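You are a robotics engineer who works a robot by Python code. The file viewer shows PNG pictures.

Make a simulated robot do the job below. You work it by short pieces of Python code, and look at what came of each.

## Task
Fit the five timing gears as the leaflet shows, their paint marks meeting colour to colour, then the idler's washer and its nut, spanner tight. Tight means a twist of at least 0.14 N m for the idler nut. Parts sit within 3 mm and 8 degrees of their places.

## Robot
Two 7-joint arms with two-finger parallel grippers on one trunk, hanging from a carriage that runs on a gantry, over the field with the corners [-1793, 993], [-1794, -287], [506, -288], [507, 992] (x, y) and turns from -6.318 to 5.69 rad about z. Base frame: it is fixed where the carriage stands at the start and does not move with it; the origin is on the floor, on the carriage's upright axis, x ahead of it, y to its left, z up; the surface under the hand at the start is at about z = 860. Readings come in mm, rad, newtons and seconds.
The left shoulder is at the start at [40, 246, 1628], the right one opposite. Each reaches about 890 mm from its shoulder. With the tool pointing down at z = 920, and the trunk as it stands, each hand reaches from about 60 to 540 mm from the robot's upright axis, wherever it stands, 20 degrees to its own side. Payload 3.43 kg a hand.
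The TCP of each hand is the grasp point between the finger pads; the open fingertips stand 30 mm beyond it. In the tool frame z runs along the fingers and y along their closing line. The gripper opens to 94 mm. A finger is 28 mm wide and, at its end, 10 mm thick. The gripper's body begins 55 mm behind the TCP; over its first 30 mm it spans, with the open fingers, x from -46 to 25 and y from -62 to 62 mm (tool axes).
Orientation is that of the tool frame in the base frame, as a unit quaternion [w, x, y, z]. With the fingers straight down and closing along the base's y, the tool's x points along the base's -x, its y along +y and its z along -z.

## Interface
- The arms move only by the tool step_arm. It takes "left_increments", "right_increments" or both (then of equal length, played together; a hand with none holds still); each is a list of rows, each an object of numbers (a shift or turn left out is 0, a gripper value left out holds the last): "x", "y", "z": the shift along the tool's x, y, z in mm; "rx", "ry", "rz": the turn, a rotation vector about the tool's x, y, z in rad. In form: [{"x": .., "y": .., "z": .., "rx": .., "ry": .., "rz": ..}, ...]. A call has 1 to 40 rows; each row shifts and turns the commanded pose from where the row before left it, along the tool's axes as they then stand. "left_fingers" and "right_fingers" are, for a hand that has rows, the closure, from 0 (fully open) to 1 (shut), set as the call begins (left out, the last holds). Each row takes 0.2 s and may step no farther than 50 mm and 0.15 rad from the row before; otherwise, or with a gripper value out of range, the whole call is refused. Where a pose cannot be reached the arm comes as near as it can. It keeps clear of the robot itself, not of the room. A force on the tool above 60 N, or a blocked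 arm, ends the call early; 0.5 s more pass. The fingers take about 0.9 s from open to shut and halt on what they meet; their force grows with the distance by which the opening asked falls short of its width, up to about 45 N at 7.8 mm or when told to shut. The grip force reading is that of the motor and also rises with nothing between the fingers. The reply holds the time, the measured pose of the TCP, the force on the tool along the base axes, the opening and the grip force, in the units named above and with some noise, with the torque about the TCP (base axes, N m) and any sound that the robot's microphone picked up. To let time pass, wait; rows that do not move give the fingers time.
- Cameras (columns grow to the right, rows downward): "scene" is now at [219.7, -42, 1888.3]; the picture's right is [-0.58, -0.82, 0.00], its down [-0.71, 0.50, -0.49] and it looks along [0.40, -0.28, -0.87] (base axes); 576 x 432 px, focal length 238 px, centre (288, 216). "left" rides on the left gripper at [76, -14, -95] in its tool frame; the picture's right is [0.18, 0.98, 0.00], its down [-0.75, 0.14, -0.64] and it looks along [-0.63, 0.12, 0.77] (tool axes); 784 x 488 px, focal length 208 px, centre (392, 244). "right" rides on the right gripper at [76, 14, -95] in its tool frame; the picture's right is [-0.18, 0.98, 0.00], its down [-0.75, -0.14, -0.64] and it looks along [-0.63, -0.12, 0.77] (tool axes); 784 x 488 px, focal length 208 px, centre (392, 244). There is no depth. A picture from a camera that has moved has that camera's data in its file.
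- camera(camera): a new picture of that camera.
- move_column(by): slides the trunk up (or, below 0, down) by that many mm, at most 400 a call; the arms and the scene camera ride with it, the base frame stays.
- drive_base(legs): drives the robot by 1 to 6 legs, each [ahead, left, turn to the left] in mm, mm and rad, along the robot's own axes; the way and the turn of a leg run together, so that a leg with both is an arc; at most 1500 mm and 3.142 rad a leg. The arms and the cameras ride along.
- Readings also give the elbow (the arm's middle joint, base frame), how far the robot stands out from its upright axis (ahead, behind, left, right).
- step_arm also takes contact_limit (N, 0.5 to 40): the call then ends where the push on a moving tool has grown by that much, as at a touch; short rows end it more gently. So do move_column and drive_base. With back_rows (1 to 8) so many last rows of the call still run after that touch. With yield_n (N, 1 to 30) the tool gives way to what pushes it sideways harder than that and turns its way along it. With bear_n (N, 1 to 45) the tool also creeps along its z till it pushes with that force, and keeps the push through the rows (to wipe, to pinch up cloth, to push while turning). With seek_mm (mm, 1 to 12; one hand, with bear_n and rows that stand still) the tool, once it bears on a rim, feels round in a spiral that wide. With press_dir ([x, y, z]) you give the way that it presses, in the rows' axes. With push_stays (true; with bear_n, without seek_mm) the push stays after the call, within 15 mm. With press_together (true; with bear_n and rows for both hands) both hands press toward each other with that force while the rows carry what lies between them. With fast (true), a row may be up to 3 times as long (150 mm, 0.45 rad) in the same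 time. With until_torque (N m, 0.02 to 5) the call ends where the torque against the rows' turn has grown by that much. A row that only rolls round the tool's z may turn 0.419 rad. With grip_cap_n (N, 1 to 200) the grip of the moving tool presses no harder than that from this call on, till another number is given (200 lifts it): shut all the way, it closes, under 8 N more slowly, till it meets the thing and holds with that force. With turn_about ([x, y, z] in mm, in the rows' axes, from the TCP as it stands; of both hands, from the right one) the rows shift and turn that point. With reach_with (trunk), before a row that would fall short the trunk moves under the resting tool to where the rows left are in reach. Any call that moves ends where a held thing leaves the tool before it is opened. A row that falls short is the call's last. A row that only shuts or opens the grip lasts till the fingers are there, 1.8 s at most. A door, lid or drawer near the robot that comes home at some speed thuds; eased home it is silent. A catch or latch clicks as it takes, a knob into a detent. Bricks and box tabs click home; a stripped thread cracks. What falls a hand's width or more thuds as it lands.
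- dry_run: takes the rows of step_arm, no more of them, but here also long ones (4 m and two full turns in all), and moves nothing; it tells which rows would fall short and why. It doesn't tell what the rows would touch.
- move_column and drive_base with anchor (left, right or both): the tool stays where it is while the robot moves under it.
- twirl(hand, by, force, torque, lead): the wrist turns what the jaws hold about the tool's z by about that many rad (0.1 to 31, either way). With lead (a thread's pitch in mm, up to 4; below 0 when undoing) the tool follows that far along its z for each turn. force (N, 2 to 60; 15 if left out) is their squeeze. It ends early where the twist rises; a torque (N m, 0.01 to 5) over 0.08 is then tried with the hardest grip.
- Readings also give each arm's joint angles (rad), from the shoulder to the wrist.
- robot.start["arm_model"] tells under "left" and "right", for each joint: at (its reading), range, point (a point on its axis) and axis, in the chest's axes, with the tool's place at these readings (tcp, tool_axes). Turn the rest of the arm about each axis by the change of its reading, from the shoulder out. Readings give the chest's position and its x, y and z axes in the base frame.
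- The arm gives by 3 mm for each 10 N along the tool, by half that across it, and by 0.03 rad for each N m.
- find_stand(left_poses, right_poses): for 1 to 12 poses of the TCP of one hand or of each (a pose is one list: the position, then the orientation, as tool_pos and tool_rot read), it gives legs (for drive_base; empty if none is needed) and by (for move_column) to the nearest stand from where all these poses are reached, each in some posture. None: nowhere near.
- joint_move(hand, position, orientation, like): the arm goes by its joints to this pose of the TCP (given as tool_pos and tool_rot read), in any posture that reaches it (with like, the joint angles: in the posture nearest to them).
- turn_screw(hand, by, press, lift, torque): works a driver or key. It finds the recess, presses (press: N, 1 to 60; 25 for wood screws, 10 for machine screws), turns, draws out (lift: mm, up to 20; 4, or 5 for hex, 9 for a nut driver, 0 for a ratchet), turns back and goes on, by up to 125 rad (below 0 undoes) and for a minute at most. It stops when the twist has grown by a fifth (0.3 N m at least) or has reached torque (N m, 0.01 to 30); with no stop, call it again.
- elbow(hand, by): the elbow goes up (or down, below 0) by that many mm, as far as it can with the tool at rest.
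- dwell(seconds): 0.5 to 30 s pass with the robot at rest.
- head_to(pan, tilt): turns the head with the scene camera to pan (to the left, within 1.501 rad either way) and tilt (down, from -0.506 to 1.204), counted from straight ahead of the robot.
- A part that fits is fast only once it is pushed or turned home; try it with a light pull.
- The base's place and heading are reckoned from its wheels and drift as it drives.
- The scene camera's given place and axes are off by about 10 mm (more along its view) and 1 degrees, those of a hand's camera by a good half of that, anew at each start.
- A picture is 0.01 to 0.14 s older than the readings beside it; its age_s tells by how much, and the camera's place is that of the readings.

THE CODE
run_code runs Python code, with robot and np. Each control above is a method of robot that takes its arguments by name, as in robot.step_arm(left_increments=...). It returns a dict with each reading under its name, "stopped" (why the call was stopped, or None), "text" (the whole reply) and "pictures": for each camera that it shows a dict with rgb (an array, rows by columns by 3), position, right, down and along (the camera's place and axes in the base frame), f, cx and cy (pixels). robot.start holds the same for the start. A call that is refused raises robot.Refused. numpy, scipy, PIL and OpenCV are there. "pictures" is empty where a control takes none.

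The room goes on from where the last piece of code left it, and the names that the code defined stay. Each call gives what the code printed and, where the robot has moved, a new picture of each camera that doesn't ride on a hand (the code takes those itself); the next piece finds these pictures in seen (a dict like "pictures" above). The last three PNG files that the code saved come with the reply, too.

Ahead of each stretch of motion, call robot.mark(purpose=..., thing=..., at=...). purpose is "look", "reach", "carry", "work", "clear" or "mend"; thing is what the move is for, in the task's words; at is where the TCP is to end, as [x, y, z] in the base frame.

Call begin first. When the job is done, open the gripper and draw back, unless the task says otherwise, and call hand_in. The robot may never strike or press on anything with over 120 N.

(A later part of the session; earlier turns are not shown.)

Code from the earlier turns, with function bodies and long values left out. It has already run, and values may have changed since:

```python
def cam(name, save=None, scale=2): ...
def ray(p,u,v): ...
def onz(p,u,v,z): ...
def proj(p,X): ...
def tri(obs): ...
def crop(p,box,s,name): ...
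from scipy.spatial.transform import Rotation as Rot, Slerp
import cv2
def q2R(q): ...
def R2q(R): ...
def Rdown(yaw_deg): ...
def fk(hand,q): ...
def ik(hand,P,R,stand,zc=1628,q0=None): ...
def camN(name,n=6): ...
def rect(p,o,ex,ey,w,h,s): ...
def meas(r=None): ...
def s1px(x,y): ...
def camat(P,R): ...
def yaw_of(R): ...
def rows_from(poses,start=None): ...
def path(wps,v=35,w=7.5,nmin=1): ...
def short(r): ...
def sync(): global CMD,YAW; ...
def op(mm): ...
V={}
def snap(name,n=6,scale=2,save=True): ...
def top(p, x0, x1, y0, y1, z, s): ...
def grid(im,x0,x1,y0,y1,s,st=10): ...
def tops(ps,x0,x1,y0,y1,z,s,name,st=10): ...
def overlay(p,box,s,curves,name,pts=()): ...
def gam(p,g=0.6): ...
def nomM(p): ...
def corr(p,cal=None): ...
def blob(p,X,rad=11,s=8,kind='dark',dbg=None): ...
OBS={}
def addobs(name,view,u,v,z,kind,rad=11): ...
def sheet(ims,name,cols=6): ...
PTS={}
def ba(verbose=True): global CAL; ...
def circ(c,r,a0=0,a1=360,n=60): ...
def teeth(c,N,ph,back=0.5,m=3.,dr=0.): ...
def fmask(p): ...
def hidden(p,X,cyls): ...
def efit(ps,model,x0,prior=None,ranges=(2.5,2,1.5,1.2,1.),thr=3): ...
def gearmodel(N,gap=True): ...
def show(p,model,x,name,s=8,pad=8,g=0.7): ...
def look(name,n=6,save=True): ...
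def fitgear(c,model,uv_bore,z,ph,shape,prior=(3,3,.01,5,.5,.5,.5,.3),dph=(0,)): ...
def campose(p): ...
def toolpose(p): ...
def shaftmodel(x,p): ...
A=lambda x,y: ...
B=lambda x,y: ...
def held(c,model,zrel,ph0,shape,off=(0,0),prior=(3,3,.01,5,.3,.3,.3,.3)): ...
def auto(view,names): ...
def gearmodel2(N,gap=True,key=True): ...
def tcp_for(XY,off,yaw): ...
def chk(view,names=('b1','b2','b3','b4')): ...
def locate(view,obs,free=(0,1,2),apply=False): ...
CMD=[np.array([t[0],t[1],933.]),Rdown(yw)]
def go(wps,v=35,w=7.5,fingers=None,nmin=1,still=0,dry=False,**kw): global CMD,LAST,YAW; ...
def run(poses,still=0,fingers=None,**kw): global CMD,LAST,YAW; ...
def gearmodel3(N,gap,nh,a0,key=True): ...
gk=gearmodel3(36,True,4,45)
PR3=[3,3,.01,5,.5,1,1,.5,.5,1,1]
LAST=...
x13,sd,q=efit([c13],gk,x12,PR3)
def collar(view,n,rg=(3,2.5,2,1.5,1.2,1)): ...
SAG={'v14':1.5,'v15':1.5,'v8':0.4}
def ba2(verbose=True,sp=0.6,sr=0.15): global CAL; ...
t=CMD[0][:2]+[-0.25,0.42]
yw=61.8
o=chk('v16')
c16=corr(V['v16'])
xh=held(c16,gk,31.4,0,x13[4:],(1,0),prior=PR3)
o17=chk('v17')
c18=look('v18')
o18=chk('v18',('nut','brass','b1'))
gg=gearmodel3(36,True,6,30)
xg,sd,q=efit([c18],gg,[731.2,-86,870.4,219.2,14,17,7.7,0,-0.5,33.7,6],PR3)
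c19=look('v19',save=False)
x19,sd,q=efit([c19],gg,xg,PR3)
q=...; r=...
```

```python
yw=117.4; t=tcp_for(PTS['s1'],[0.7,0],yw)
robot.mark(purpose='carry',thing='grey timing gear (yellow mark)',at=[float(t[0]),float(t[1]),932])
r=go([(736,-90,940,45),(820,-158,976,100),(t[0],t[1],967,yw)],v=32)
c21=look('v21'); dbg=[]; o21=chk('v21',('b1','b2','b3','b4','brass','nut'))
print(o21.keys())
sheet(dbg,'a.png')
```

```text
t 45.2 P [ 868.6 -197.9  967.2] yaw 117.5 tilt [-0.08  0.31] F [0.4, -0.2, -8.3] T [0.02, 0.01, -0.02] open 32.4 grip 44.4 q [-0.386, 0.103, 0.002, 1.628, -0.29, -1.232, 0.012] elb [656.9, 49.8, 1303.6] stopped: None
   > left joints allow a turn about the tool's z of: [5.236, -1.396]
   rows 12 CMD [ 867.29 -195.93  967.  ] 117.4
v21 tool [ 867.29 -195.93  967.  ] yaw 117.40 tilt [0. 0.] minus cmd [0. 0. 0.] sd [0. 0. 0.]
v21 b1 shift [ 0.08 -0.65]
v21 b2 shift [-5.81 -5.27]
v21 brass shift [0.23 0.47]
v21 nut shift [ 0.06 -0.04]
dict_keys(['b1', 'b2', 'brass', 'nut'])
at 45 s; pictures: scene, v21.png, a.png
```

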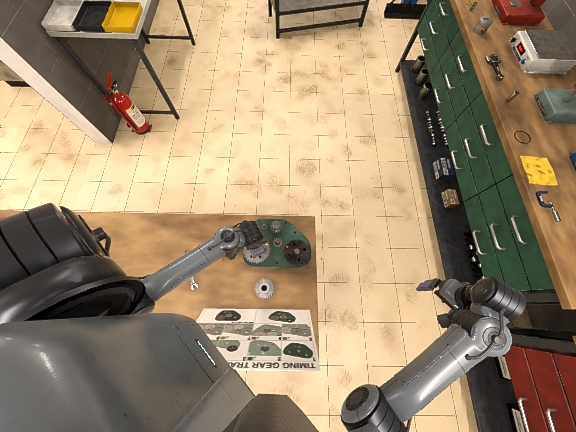

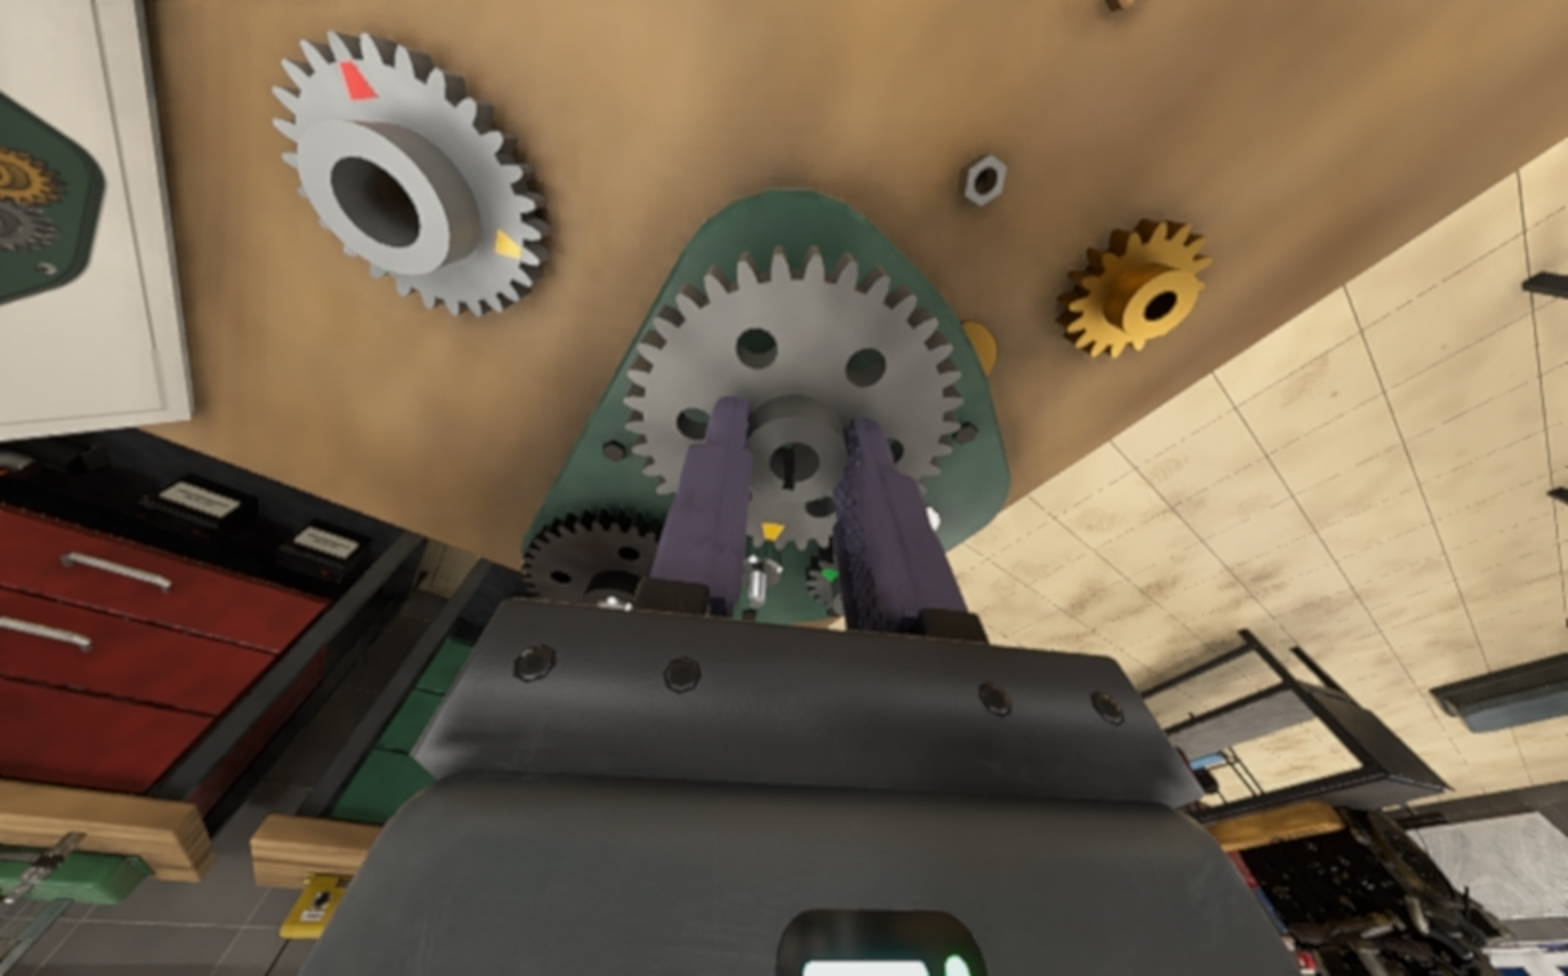

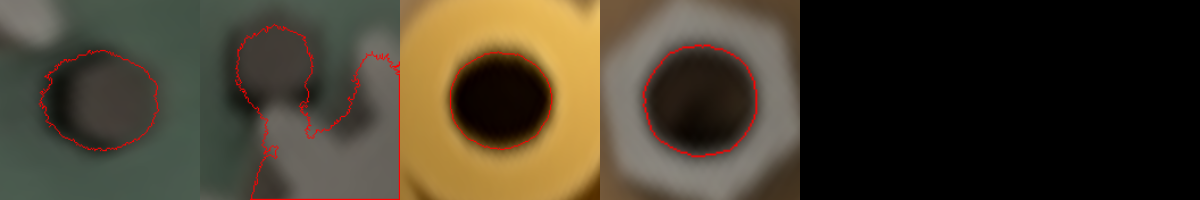

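```python
for n in ('b1','brass','nut'): OBS[n]['v21']=o21[n]
for n in ('b1','b3'): OBS[n]['v17']=o17[n]
for n in ('b1','nut'): OBS[n]['v18']=o18[n]
o19=chk('v19',('b1','nut'))
for n in o19: OBS[n]['v19']=o19[n]
dbg=[]
for n,v in (('s1','v17'),('s3','v17'),('s1','v18'),('s1','v19')): OBS[n][v]=collar(v,n)
gi=gearmodel2(26,False,False)
Xi,_=tri([(corr(V['v21']),376/2,201/2),(corr(V['v15']),186/2,120/2)]); print(Xi)
Xg=onz(corr(V['v15']),323/2,233/2,870.4); ph=np.degrees(np.arctan2(*(Xg-Xi)[1::-1]))%360; print(ph)
PR2=[3,3,3,5,3,1,1,.5,.5]
xi,sd,q=efit([corr(V[k]) for k in ('v11','v14','v15','v21')],gi,[Xi[0],Xi[1],870.4,ph,Xi[2]-870.4,22,12.5,0,0],PR2,ranges=(3.5,3,2,1.5,1.2,1)); print(xi,q)
for k in ('v11','v14','v15','v17','v21'):
    c=corr(V[k]); x,sd,q=efit([c],gi,xi,[3,3,1,3,.05,.05,.05,.05,.05]); print(k,x[:4],q); dbg.append(cv2.resize(show(c,gi,x,None,4),(200,200)))
    OBS.setdefault('idl',{})[k]=proj(c,x[:3])
for k in ('v17','v18','v19'):
    c=corr(V[k]); x,sd,q=efit([c],gg,xg,[3,3,3,3,.05,.05,.05,.05,.05,.05,.05]); print(k,x[:4],q); dbg.append(cv2.resize(show(c,gg,x,None,4),(200,200)))
    for j in range(3):
        a=np.radians(x[3]+120*j); OBS.setdefault('gr%d'%j,{})[k]=proj(c,x[:3]+45*np.array([np.cos(a),np.sin(a),0]))
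sheet(dbg,'a.png',6)
SAG['v21']=1.3
s=ba2()
G=np.array([PTS['gr%d'%j] for j in range(3)]); sc=np.linalg.norm(G-G.mean(0),axis=1).mean()/45; print('scale',sc,G.mean(0))
c21=corr(V['v21'])
xh=held(c21,gg,32,180,xg[4:],(0.5,0),prior=[3,3,3,3,.05,.05,.05,.05,.05,.05,.05])
Xh=c21['position']+(xh[:3]-c21['position'])*sc; print(Xh,xh[3],'minus shaft',Xh[:2]-PTS['s1'][:2],c21['TR'].T@(Xh-c21['TP']))
for n in ('s1','s2','s4'):
    d=PTS['s3']-PTS[n]; print(n,np.hypot(*d[:2]),np.degrees(np.arctan2(d[1],d[0])))
```

```text
v19 b1 shift [ 0.49 -1.48]
v19 nut shift [0.37 0.97]
v17 s1 [-0.89  1.16] 14.45 (58, 0.21458879395356598)
v17 s3 [-0.7   1.24] 19.33 (58, 0.2559345905499275)
v18 s1 [ 1.22 -0.21] 14.93 (53, 0.1545934118797486)
v19 s1 [ 1.26 -0.63] 14.86 (55, 0.19881504594508434)
[ 720.46 -228.29  890.69]
254.87712237381425
[ 720.45 -229.15  870.82  256.57   19.96   21.01   12.16    0.08   -0.32] (1041, 0.27073949651870094)
v11 [ 719.73 -229.67  871.65  256.61] (245, 0.1947607473176691)
v14 [ 721.03 -228.91  871.03  256.36] (176, 0.18422835701775078)
v15 [ 720.93 -229.05  871.2   256.53] (285, 0.19290465760068173)
v17 [ 720.64 -228.05  872.83  256.92] (296, 0.1972735273254293)
v21 [ 720.82 -229.25  871.41  256.59] (395, 0.1959482980424607)
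v17 [728.98 -85.51 869.89 219.24] (546, 0.2126786164209709)
v18 [731.11 -85.97 870.37 218.98] (623, 0.1548097098429239)
v19 [730.59 -85.84 870.63 219.07] (523, 0.17324909546907113)
dT [ 1.3  -4.2   4.61] dR deg [-0.39  0.29  0.2 ] df -0.54 extra [ 13.49  29.85   0.55  24.32 -63.65  38.94  21.33] rms 0.56
v0 [-0.11 -0.24 -0.02 -0.07  0.03  0.04]
v1 [-0.13  0.09 -0.71  0.02 -0.11 -0.26]
v2 [ 0.06 -0.16 -0.74  0.1   0.   -0.06]
v3 [-0.11  0.59  0.17 -0.03  0.01 -0.03]
v5 [-0.01 -0.07  0.12 -0.03  0.   -0.  ]
v8 [ 0.19 -0.12  0.66  0.08 -0.03 -0.06]
v9 [ 0.23  0.08 -0.22  0.02  0.12  0.06]
v11 [-0.2   0.33 -0.31  0.01 -0.04  0.22]
v14 [-0.4   0.44  0.51  0.03  0.1   0.42]
v15 [ 0.18  0.09  0.39 -0.04 -0.16  0.18]
v17 [ 0.53 -0.42  0.08 -0.07 -0.1  -0.17]
v18 [-0.29 -0.38 -0.32  0.03  0.07  0.01]
v19 [ 0.19 -0.45 -0.38  0.05  0.06 -0.06]
v21 [-0.1   0.26  0.8   0.02  0.06 -0.11]
b1 [ 822.01 -277.35  887.08] {'v11': [-0.4, -0.1]}
b2 [ 950.3  -166.27  886.92] {}
b3 [ 954.38 -353.1   887.07] {}
brass [965.   -82.99 884.06] {}
nut [881.36 -98.16 868.38] {}
b4 [ 999.57 -313.35  887.13] {}
s1 [ 867.07 -195.12  887.57] {}
s2 [ 866.14 -359.9   887.74] {}
s3 [ 909.96 -277.77  887.5 ] {}
s4 [ 975.72 -269.94  887.47] {}
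s5 [ 978.85 -219.09  887.16] {}
idl [ 720.33 -228.75  870.44] {}
gr0 [ 696.11 -114.31  870.44] {}
gr1 [ 772.74 -102.19  870.62] {}
gr2 [724.01 -41.94 870.69] {}
scale 0.9949318257747328 [730.95 -86.15 870.58]
held at [ 0.21  0.14 32.41] phase -179.96 [14.14 17.19  7.75  0.11  0.03 33.74  5.99] (494, 0.1780518751768281)
[ 866.92 -195.1   934.71] 297.3371678812871 minus shaft [-0.15  0.02] [ 0.6   0.05 31.79]
s1 93.1149434544877 -62.571773251379646
s2 93.08968589762341 61.92027119926259
s4 66.2235361915419 -173.21515536644523
at 45 s; pictures: a.png
```

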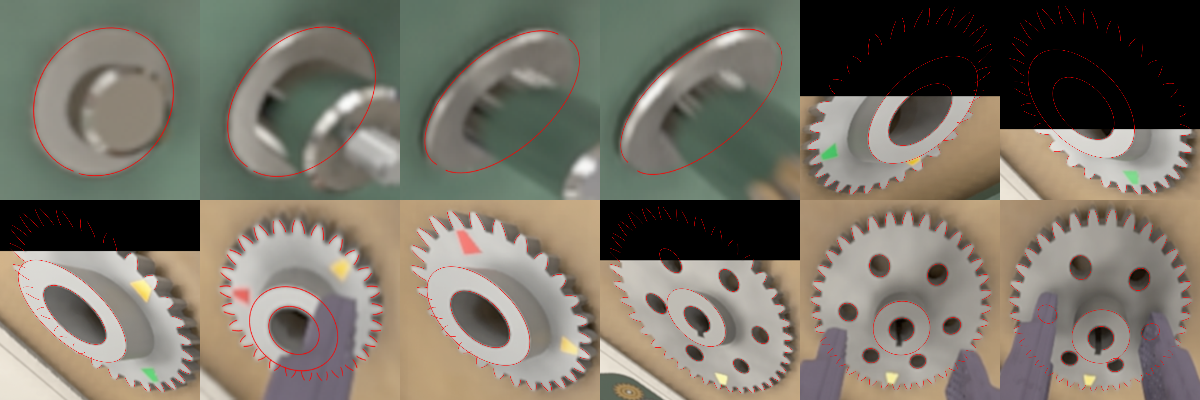

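```python
t=CMD[0][:2]+[0.15,-0.02]; yw=117.5
robot.mark(purpose='carry',thing='grey timing gear (yellow mark)',at=[float(t[0]),float(t[1]),932])
r=go([(t[0],t[1],964,yw),(t[0],t[1],929.3,yw)],v=4,contact_limit=20,still=2)
c22=look('v22'); o=chk('v22',('b1','brass','nut')); V['v22']['pose']=locate('v22',o,(0,1,2,5)); c22=corr(V['v22']); print(c22['TP'])
xh=held(c22,gg,31.8,180,xg[4:],(0.6,0),prior=PR3); print(xh[:4])
crop(gam(c22),(300,110,500,310),6,'a.png')
```

```text
t 47.7 P [ 868.5 -196.3  933.1] yaw 117.9 tilt [-0.14  0.22] F [-3.0, 0.7, 3.8] T [-0.01, 0.0, 0.04] open 32.4 grip 45.0 q [-0.34, 0.124, -0.042, 1.492, -0.244, -1.136, 0.012] elb [668.3, 45.4, 1300.0] stopped: None
   > left joints allow a turn about the tool's z of: [5.236, -1.222]
   rows 12 CMD [ 867.44 -195.95  929.3 ] 117.5
v22 tool [ 867.44 -195.95  929.3 ] yaw 117.50 tilt [0. 0.] minus cmd [0. 0. 0.] sd [0. 0. 0.]
v22 b1 shift [-0.09  2.95]
v22 brass shift [-2.39 -1.64]
v22 nut shift [-0.54 -1.13]
shift {0: np.float64(-0.37), 1: np.float64(0.32), 2: np.float64(2.85), 5: np.float64(0.17)} rms px 0.11
[ 867.07 -195.63  932.15]
held at [ 0.57  0.04 31.8 ] phase -179.98 [14.32 17.26  8.09  0.17  0.05 33.48  5.93] (489, 0.1472154624566545)
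[ 866.84 -195.1   900.35  297.7 ]
at 48 s; pictures: scene, v22.png, a.png
```

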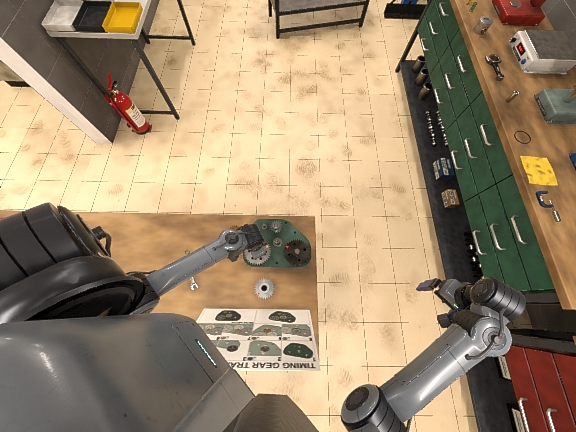

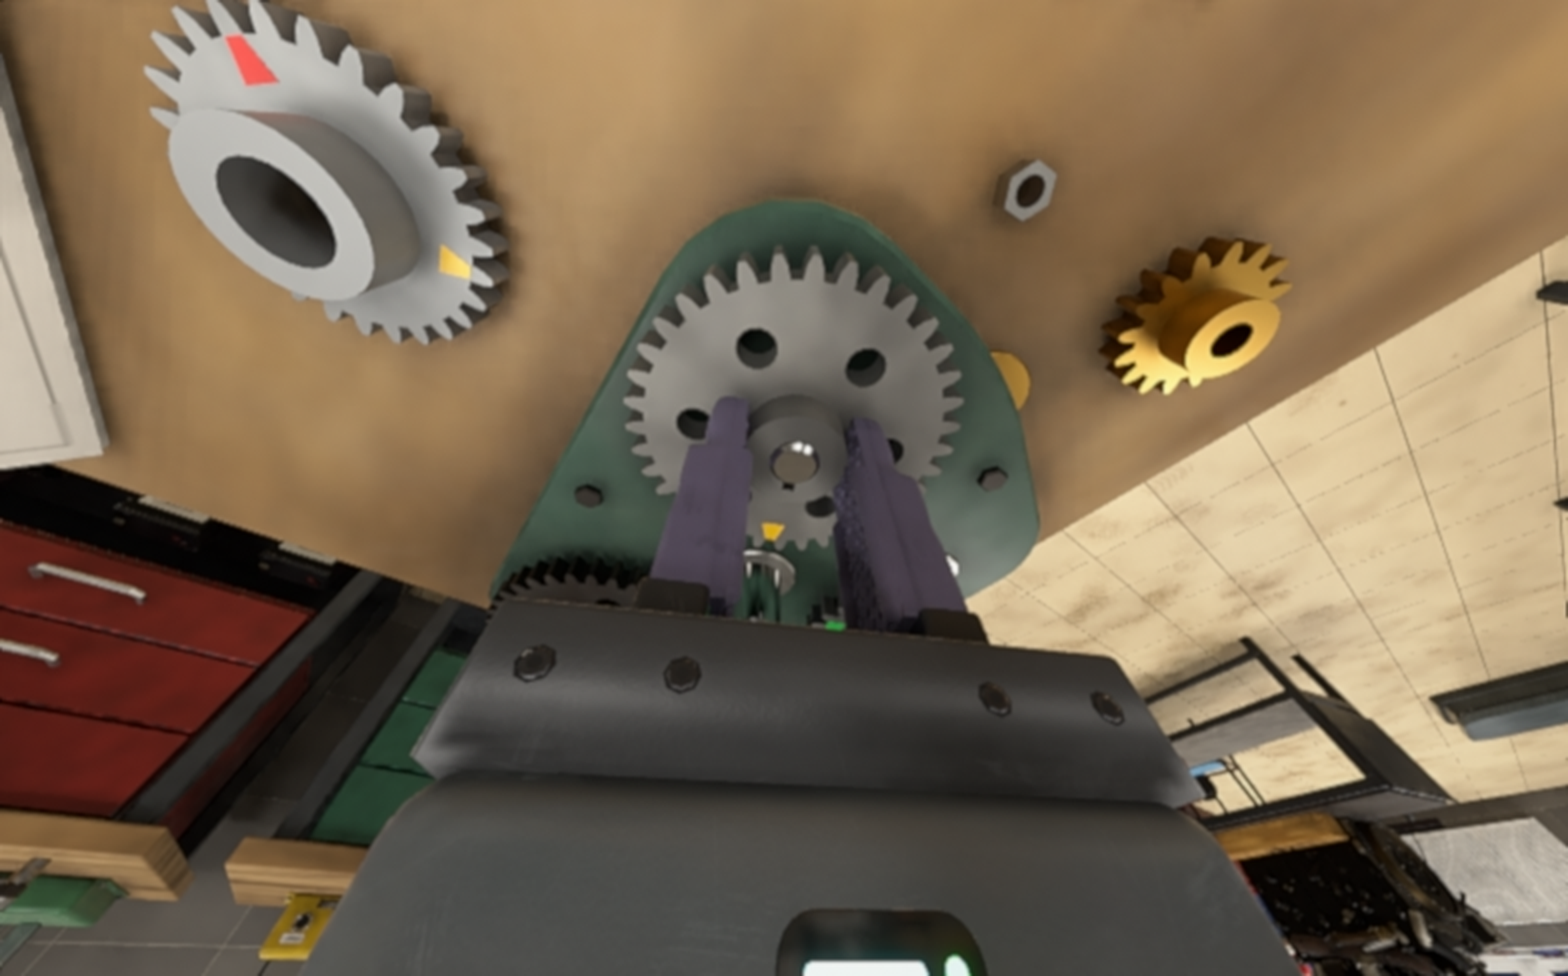

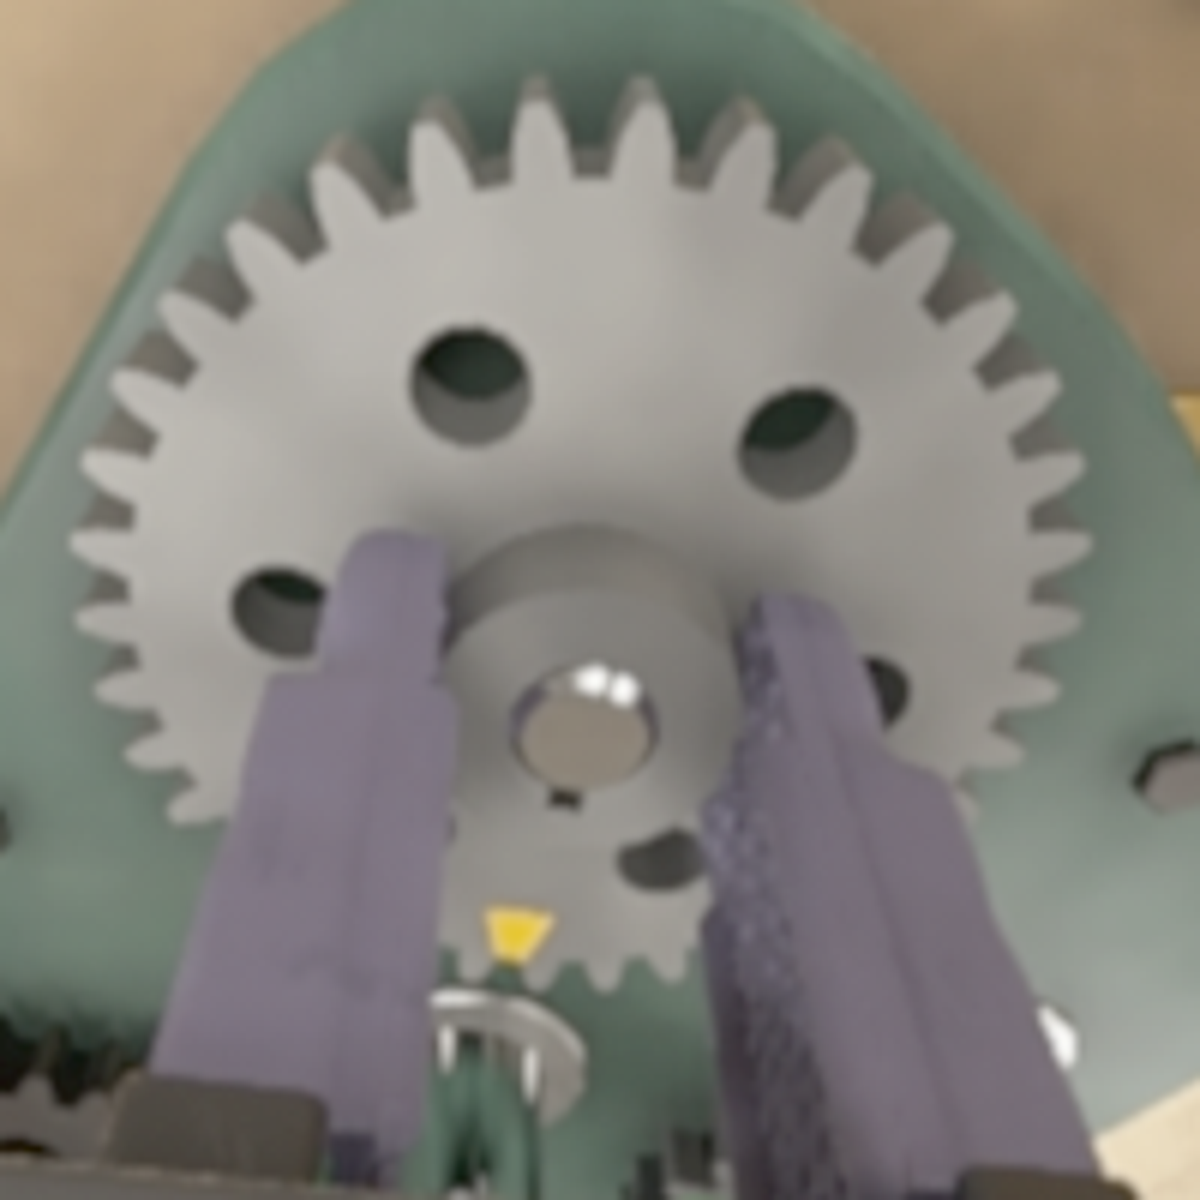

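```python
robot.mark(purpose='clear',thing='grey timing gear (yellow mark)',at=[float(t[0]),float(t[1]),932])
r=go([(t[0],t[1],932,yw)],fingers=op(62),still=1)
assert r['left_opening']>42
robot.mark(purpose='reach',thing='idler gear',at=[720.3,-228.8,905])
go([(863,-197,962,116),(775,-217,972,90),(720.3,-228.8,935,76.6)])
c23=look('v23')
PR2z=[3,3,.01,3,.05,.05,.05,.05,.05]
xi,sd,q=efit([corr(V[k]) for k in ('v11','v14','v15','v21','v22')],gi,xi,PR2); print(xi,q)
x23,sd,q=efit([c23],gi,xi,PR2z); print(x23,q)
show(c23,gi,x23,'a.png',6)
if q[0]>300 and q[1]<0.22 and np.hypot(*(x23[:2]-xi[:2]))<2:
    r=go([(x23[0],x23[1],905,x23[3]-180)],v=10,contact_limit=8)
    c24=look('v24',save=False)
    x24,sd,q=efit([c24],gi,x23,PR2z); print(x24,q)
    show(c24,gi,x24,'b.png',6)
```

```text
t 48.6 P [ 868.5 -196.8  931.8] yaw 117.9 tilt [-0.14  0.22] F [-0.5, 0.8, 0.0] T [-0.01, 0.02, -0.04] open 61.7 grip 0.1 q [-0.34, 0.124, -0.044, 1.489, -0.243, -1.134, 0.012] elb [668.3, 45.4, 1300.0] stopped: None
   > left joints allow a turn about the tool's z of: [5.236, -1.222]
   rows 2 CMD [ 867.44 -195.95  932.  ] 117.5
t 50.6 P [ 722.  -229.6  933.6] yaw 76.9 tilt [ 0.32 -0.04] F [-0.5, -0.5, 0.3] T [-0.02, 0.0, -0.01] open 61.7 grip 0.1 q [-0.316, 0.351, -0.689, 1.578, -0.108, -1.108, -0.15] elb [713.6, 80.2, 1311.8] stopped: None
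   > left joints allow a turn about the tool's z of: [4.887, -1.92]
   rows 8 CMD [ 720.3 -228.8  935. ] 76.6
v23 tool [ 720.3 -228.8  935. ] yaw 76.60 tilt [0. 0.] minus cmd [0. 0. 0.] sd [0. 0. 0.]
[ 720.38 -228.77  870.49  256.48   19.99   21.07   12.26    0.03   -0.19] (1459, 0.19827202932610843)
[ 719.74 -230.78  870.49  256.57   20.11   21.18   12.2    -0.07   -0.14] (391, 0.17588906806123358)
at 51 s; pictures: scene, v23.png, a.png
```

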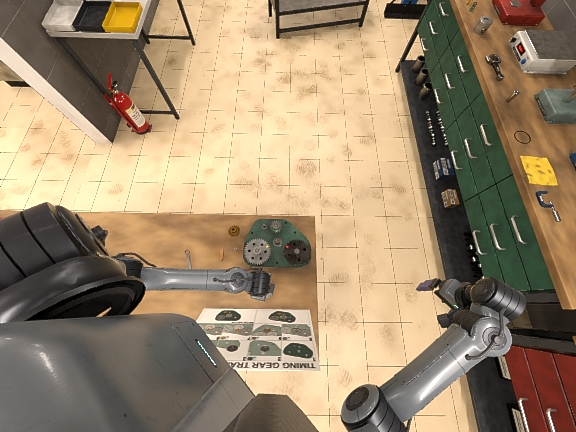

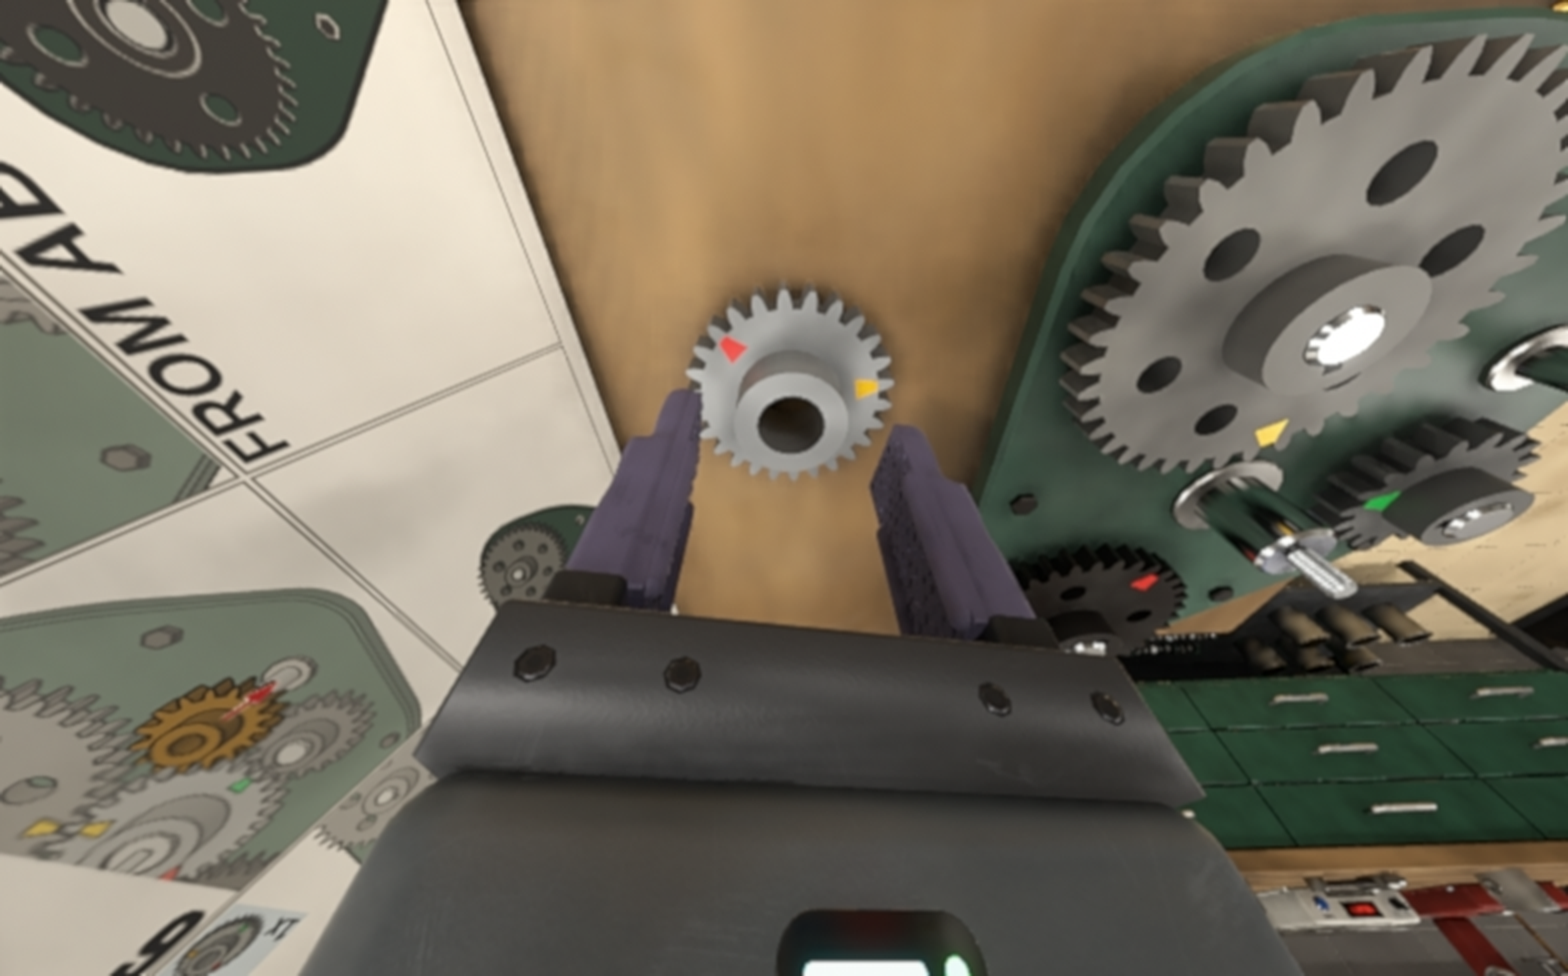

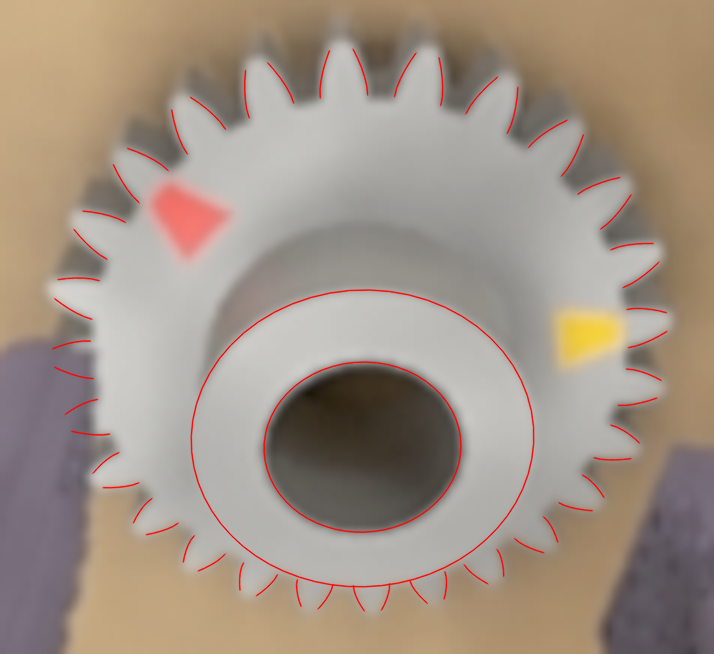

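```python
x23,sd,q=efit([c23],gi,x23,[3,3,5,3,.01,.01,.01,.01,.01]); print(x23,q)
dbg=[]; o=chk('v23',('b1',)); o['s3']=collar('v23','s3',(5,4,3,2,1.5,1))
xg2=np.r_[PTS['s1'][:2],900.4,297.5,xg[4:]*[sc,sc,sc,1,1,sc,sc]]; xg2[8]-=0.27
x,sd,q=efit([c23],gg,xg2,[3,3,3,3,.05,.05,.05,.05,.05,.05,.05],ranges=(4,3,2.5,2,1.5,1.2,1)); print(x,q)
PTS['g1']=xg2[:3].copy(); o['g1']=proj(c23,x[:3])
locate('v23',o,(0,1,2))
o['idl']=proj(c23,x23[:3])
locate('v23',o,(0,1,2)); locate('v23',o,(0,1,2,5))
a=cam('left'); print(np.abs(cv2.GaussianBlur(a['rgb'],(0,0),2).astype(int)-cv2.GaussianBlur(c23['rgb'],(0,0),2)).max())
P,R=campose(V['v23']); print(P-CMD[0],np.degrees(Rot.from_matrix(R@CMD[1].T).as_rotvec()))
print(LAST['chest position'],LAST['trunk travel left (down, up)'])
show(c23,gg,x,'a.png',4)
```

```text
[ 719.74 -230.57  870.89  256.57   20.12   21.18   12.19   -0.06   -0.14] (390, 0.1593182654309429)
v23 b1 shift [ 0.05 -1.93]
v23 s3 [-0.53 -1.7 ] 19.23 (56, 0.2172276392731043)
[ 867.13 -196.9   900.63  297.51   14.02   17.04    7.45    0.11   -0.21   33.63    6.  ] (584, 0.24368924919220258)
shift {0: np.float64(0.08), 1: np.float64(1.73), 2: np.float64(-0.2)} rms px 0.31
shift {0: np.float64(0.46), 1: np.float64(1.59), 2: np.float64(-0.53)} rms px 0.3
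shift {0: np.float64(0.46), 1: np.float64(1.62), 2: np.float64(-0.53), 5: np.float64(-0.01)} rms px 0.3
3
[ 0.73 -0.11 -0.73] [-0.07 -0.4   0.34]
[494.2, -187.2, 1628.8] [-781.0, 0.0]
at 51 s; pictures: a.png
```

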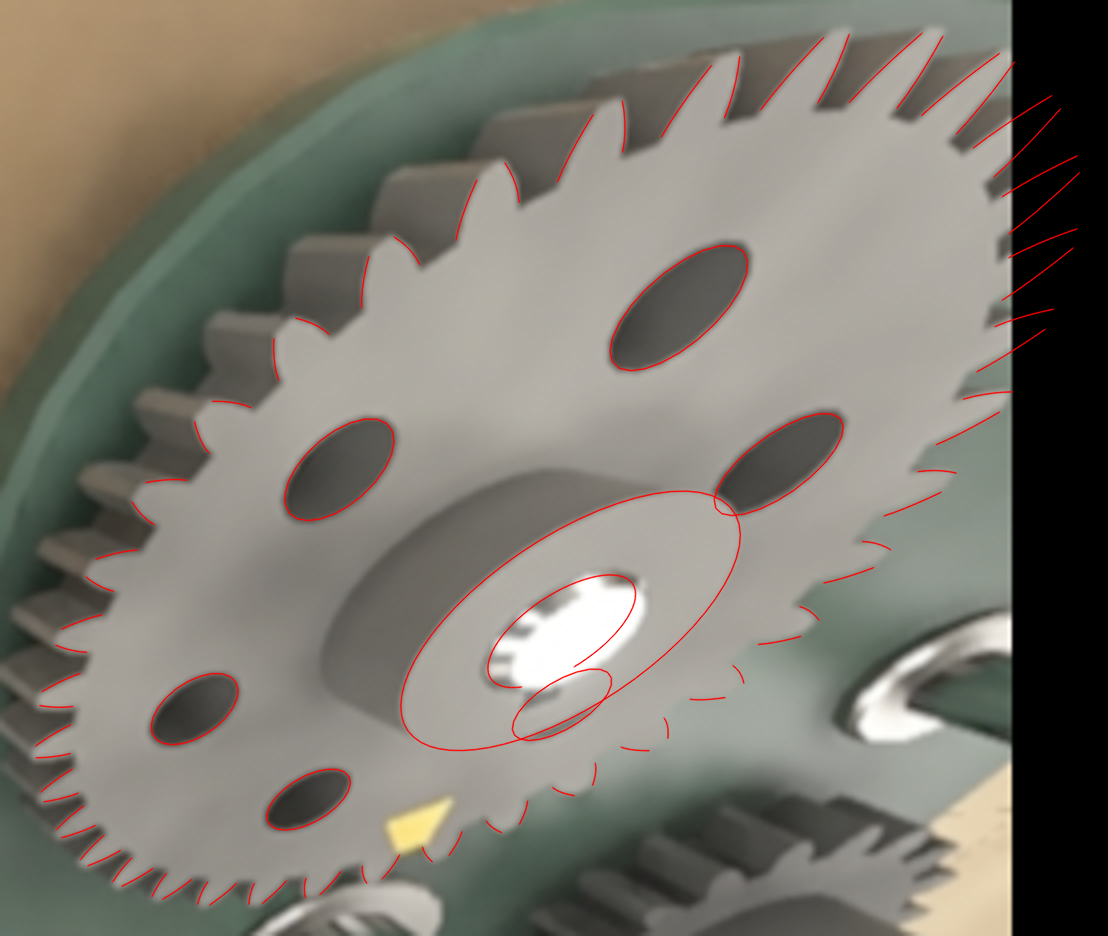

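```python
V['v23']['pose']=locate('v23',o,(0,1,2,5))
r=go([(720.0,-230.0,905,76.55)],v=10,contact_limit=8)
c24=look('v24',save=False)
x24,sd,q=efit([c24],gi,x23,[3,3,5,3,.01,.01,.01,.01,.01]); print(x24,q)
if not r['stopped'] and q[0]>280 and q[1]<0.22 and np.hypot(*(x24[:2]-CMD[0][:2]))<2:
    r=go([(x24[0],x24[1],905,x24[3]-180)],fingers=1.0)
    c25=look('v25')
    x25,sd,q=efit([c25],gi,np.r_[x24[:4],xi[4:]],[3,3,5,3,.01,.01,.01,.01,.01]); print(x25,q,c25['TR'].T@(x25[:3]-c25['TP']))
    show(c25,gi,x25,'b.png',6)
else: show(c24,gi,x24,'b.png',6)
```

```text
shift {0: np.float64(0.46), 1: np.float64(1.62), 2: np.float64(-0.53), 5: np.float64(-0.01)} rms px 0.3
t 52.3 P [ 721.8 -230.4  905.4] yaw 76.9 tilt [ 0.21 -0.27] F [-0.7, -0.2, -0.3] T [0.0, -0.01, -0.01] open 61.7 grip 0.1 q [-0.274, 0.319, -0.71, 1.45, -0.093, -1.03, -0.159] elb [714.1, 63.4, 1306.2] stopped: None
   > left joints allow a turn about the tool's z of: [4.887, -1.745]
   rows 4 CMD [ 720. -230.  905.] 76.55
v24 tool [ 720. -230.  905.] yaw 76.55 tilt [0. 0.] minus cmd [0. 0. 0.] sd [0. 0. 0.]
[ 719.76 -230.47  870.05  256.44   20.12   21.18   12.19   -0.05   -0.14] (287, 0.17758960005468064)
t 53.3 P [ 720.4 -231.3  905.1] yaw 76.4 tilt [ 0.3 -0.2] F [0.2, 0.1, 0.7] T [-0.1, 0.21, 0.0] open 40.9 grip 45.0 q [-0.271, 0.319, -0.714, 1.449, -0.096, -1.03, -0.162] elb [712.9, 64.7, 1304.6] stopped: None
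   > left joints allow a turn about the tool's z of: [4.887, -1.745]
   rows 1 CMD [ 719.76 -230.47  905.  ] 76.44
v25 tool [ 719.76 -230.47  905.  ] yaw 76.44 tilt [0. 0.] minus cmd [0. 0. 0.] sd [0. 0. 0.]
[ 720.07 -229.65  870.82  256.87   19.99   21.07   12.26    0.02   -0.19] (271, 0.16450503465250496) [ 0.87  0.1  34.18]
at 53 s; pictures: scene, v25.png, b.png
```

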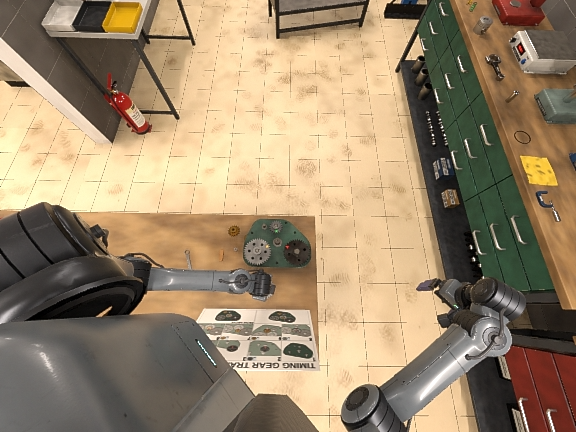

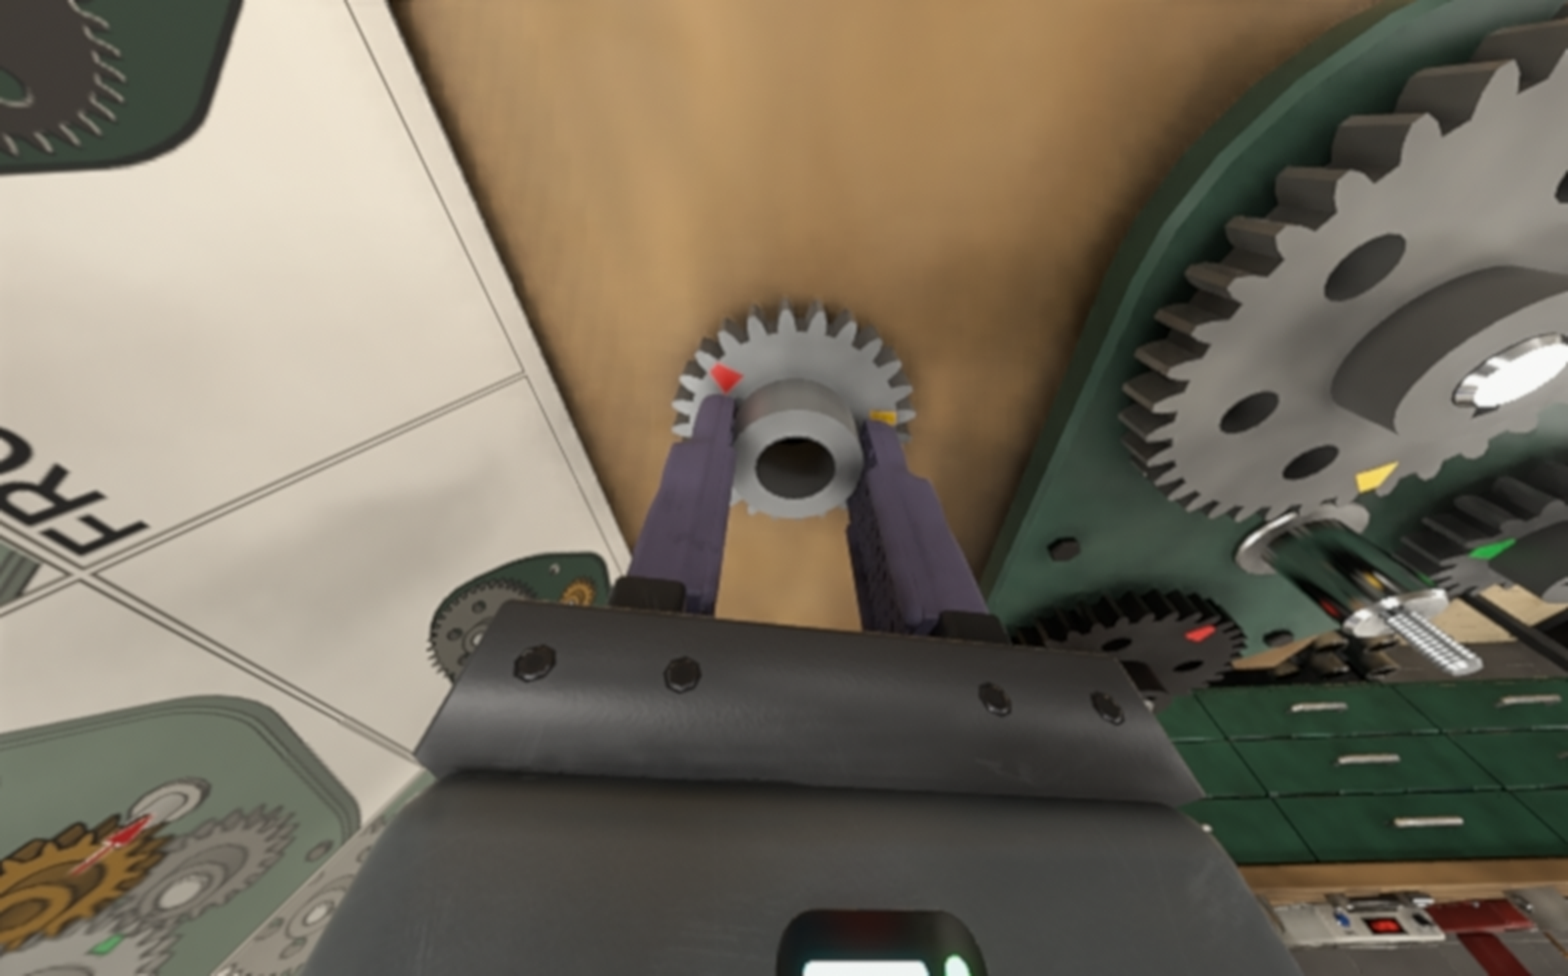

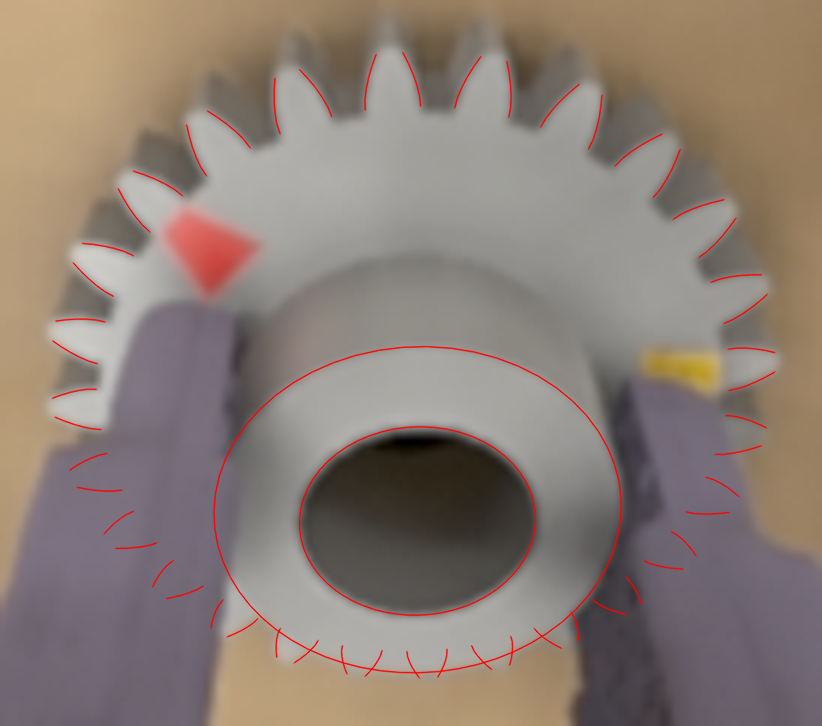

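```python
yw=186.3; t=tcp_for(PTS['s3'],[0.85,0.1],yw)
wp=[(724,-231,950,84),(815,-254,996,135),(t[0]-6,t[1]+1.5,995,182),(t[0],t[1],988,yw),(t[0],t[1],970,yw)]
rows=rows_from(path(wp+[(t[0],t[1],930,yw)],v=30)); d=robot.dry_run(left_increments=rows)['text']; print(len(rows),d)
assert 'every row is in reach' in d
robot.mark(purpose='carry',thing='idler gear',at=[float(t[0]),float(t[1]),935])
r=go(wp[:-1],v=30)
r=go(wp[-1:],v=8,contact_limit=8)
c26=look('v26'); dbg=[]; o26=chk('v26',('b1','b2','b3','b4','brass','nut'))
sheet(dbg,'a.png')
```

```text
18 every row is in reach
t 56.9 P [ 912.2 -279.1  988.9] yaw -173.6 tilt [0.34 0.02] F [-0.6, 0.8, -5.3] T [0.01, 0.0, -0.05] open 40.9 grip 45.1 q [-0.157, -0.084, -0.024, 1.503, 0.382, -1.326, 0.545] elb [661.7, -46.4, 1289.8] stopped: None
   > left joints allow a turn about the tool's z of: [6.283, -0.698]
   rows 16 CMD [ 910.82 -277.77  988.  ] 186.3
t 58.1 P [ 911.2 -277.7  970.9] yaw -173.7 tilt [0.34 0.02] F [0.0, 0.6, -5.0] T [0.01, -0.02, 0.02] open 40.9 grip 44.9 q [-0.143, -0.101, 0.003, 1.438, 0.36, -1.272, 0.541] elb [663.5, -56.0, 1290.5] stopped: None
   > left joints allow a turn about the tool's z of: [6.283, -0.524]
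   rows 3 CMD [ 910.82 -277.77  970.  ] 186.3
v26 tool [ 910.82 -277.77  970.  ] yaw -173.70 tilt [0. 0.] minus cmd [0. 0. 0.] sd [0. 0. 0.]
v26 b1 shift [1.01 0.47]
v26 b2 shift [0.66 0.09]
v26 b3 shift [0.86 0.46]
v26 brass shift [0.54 0.19]
v26 nut shift [0.57 0.37]
at 58 s; pictures: scene, v26.png, a.png
```

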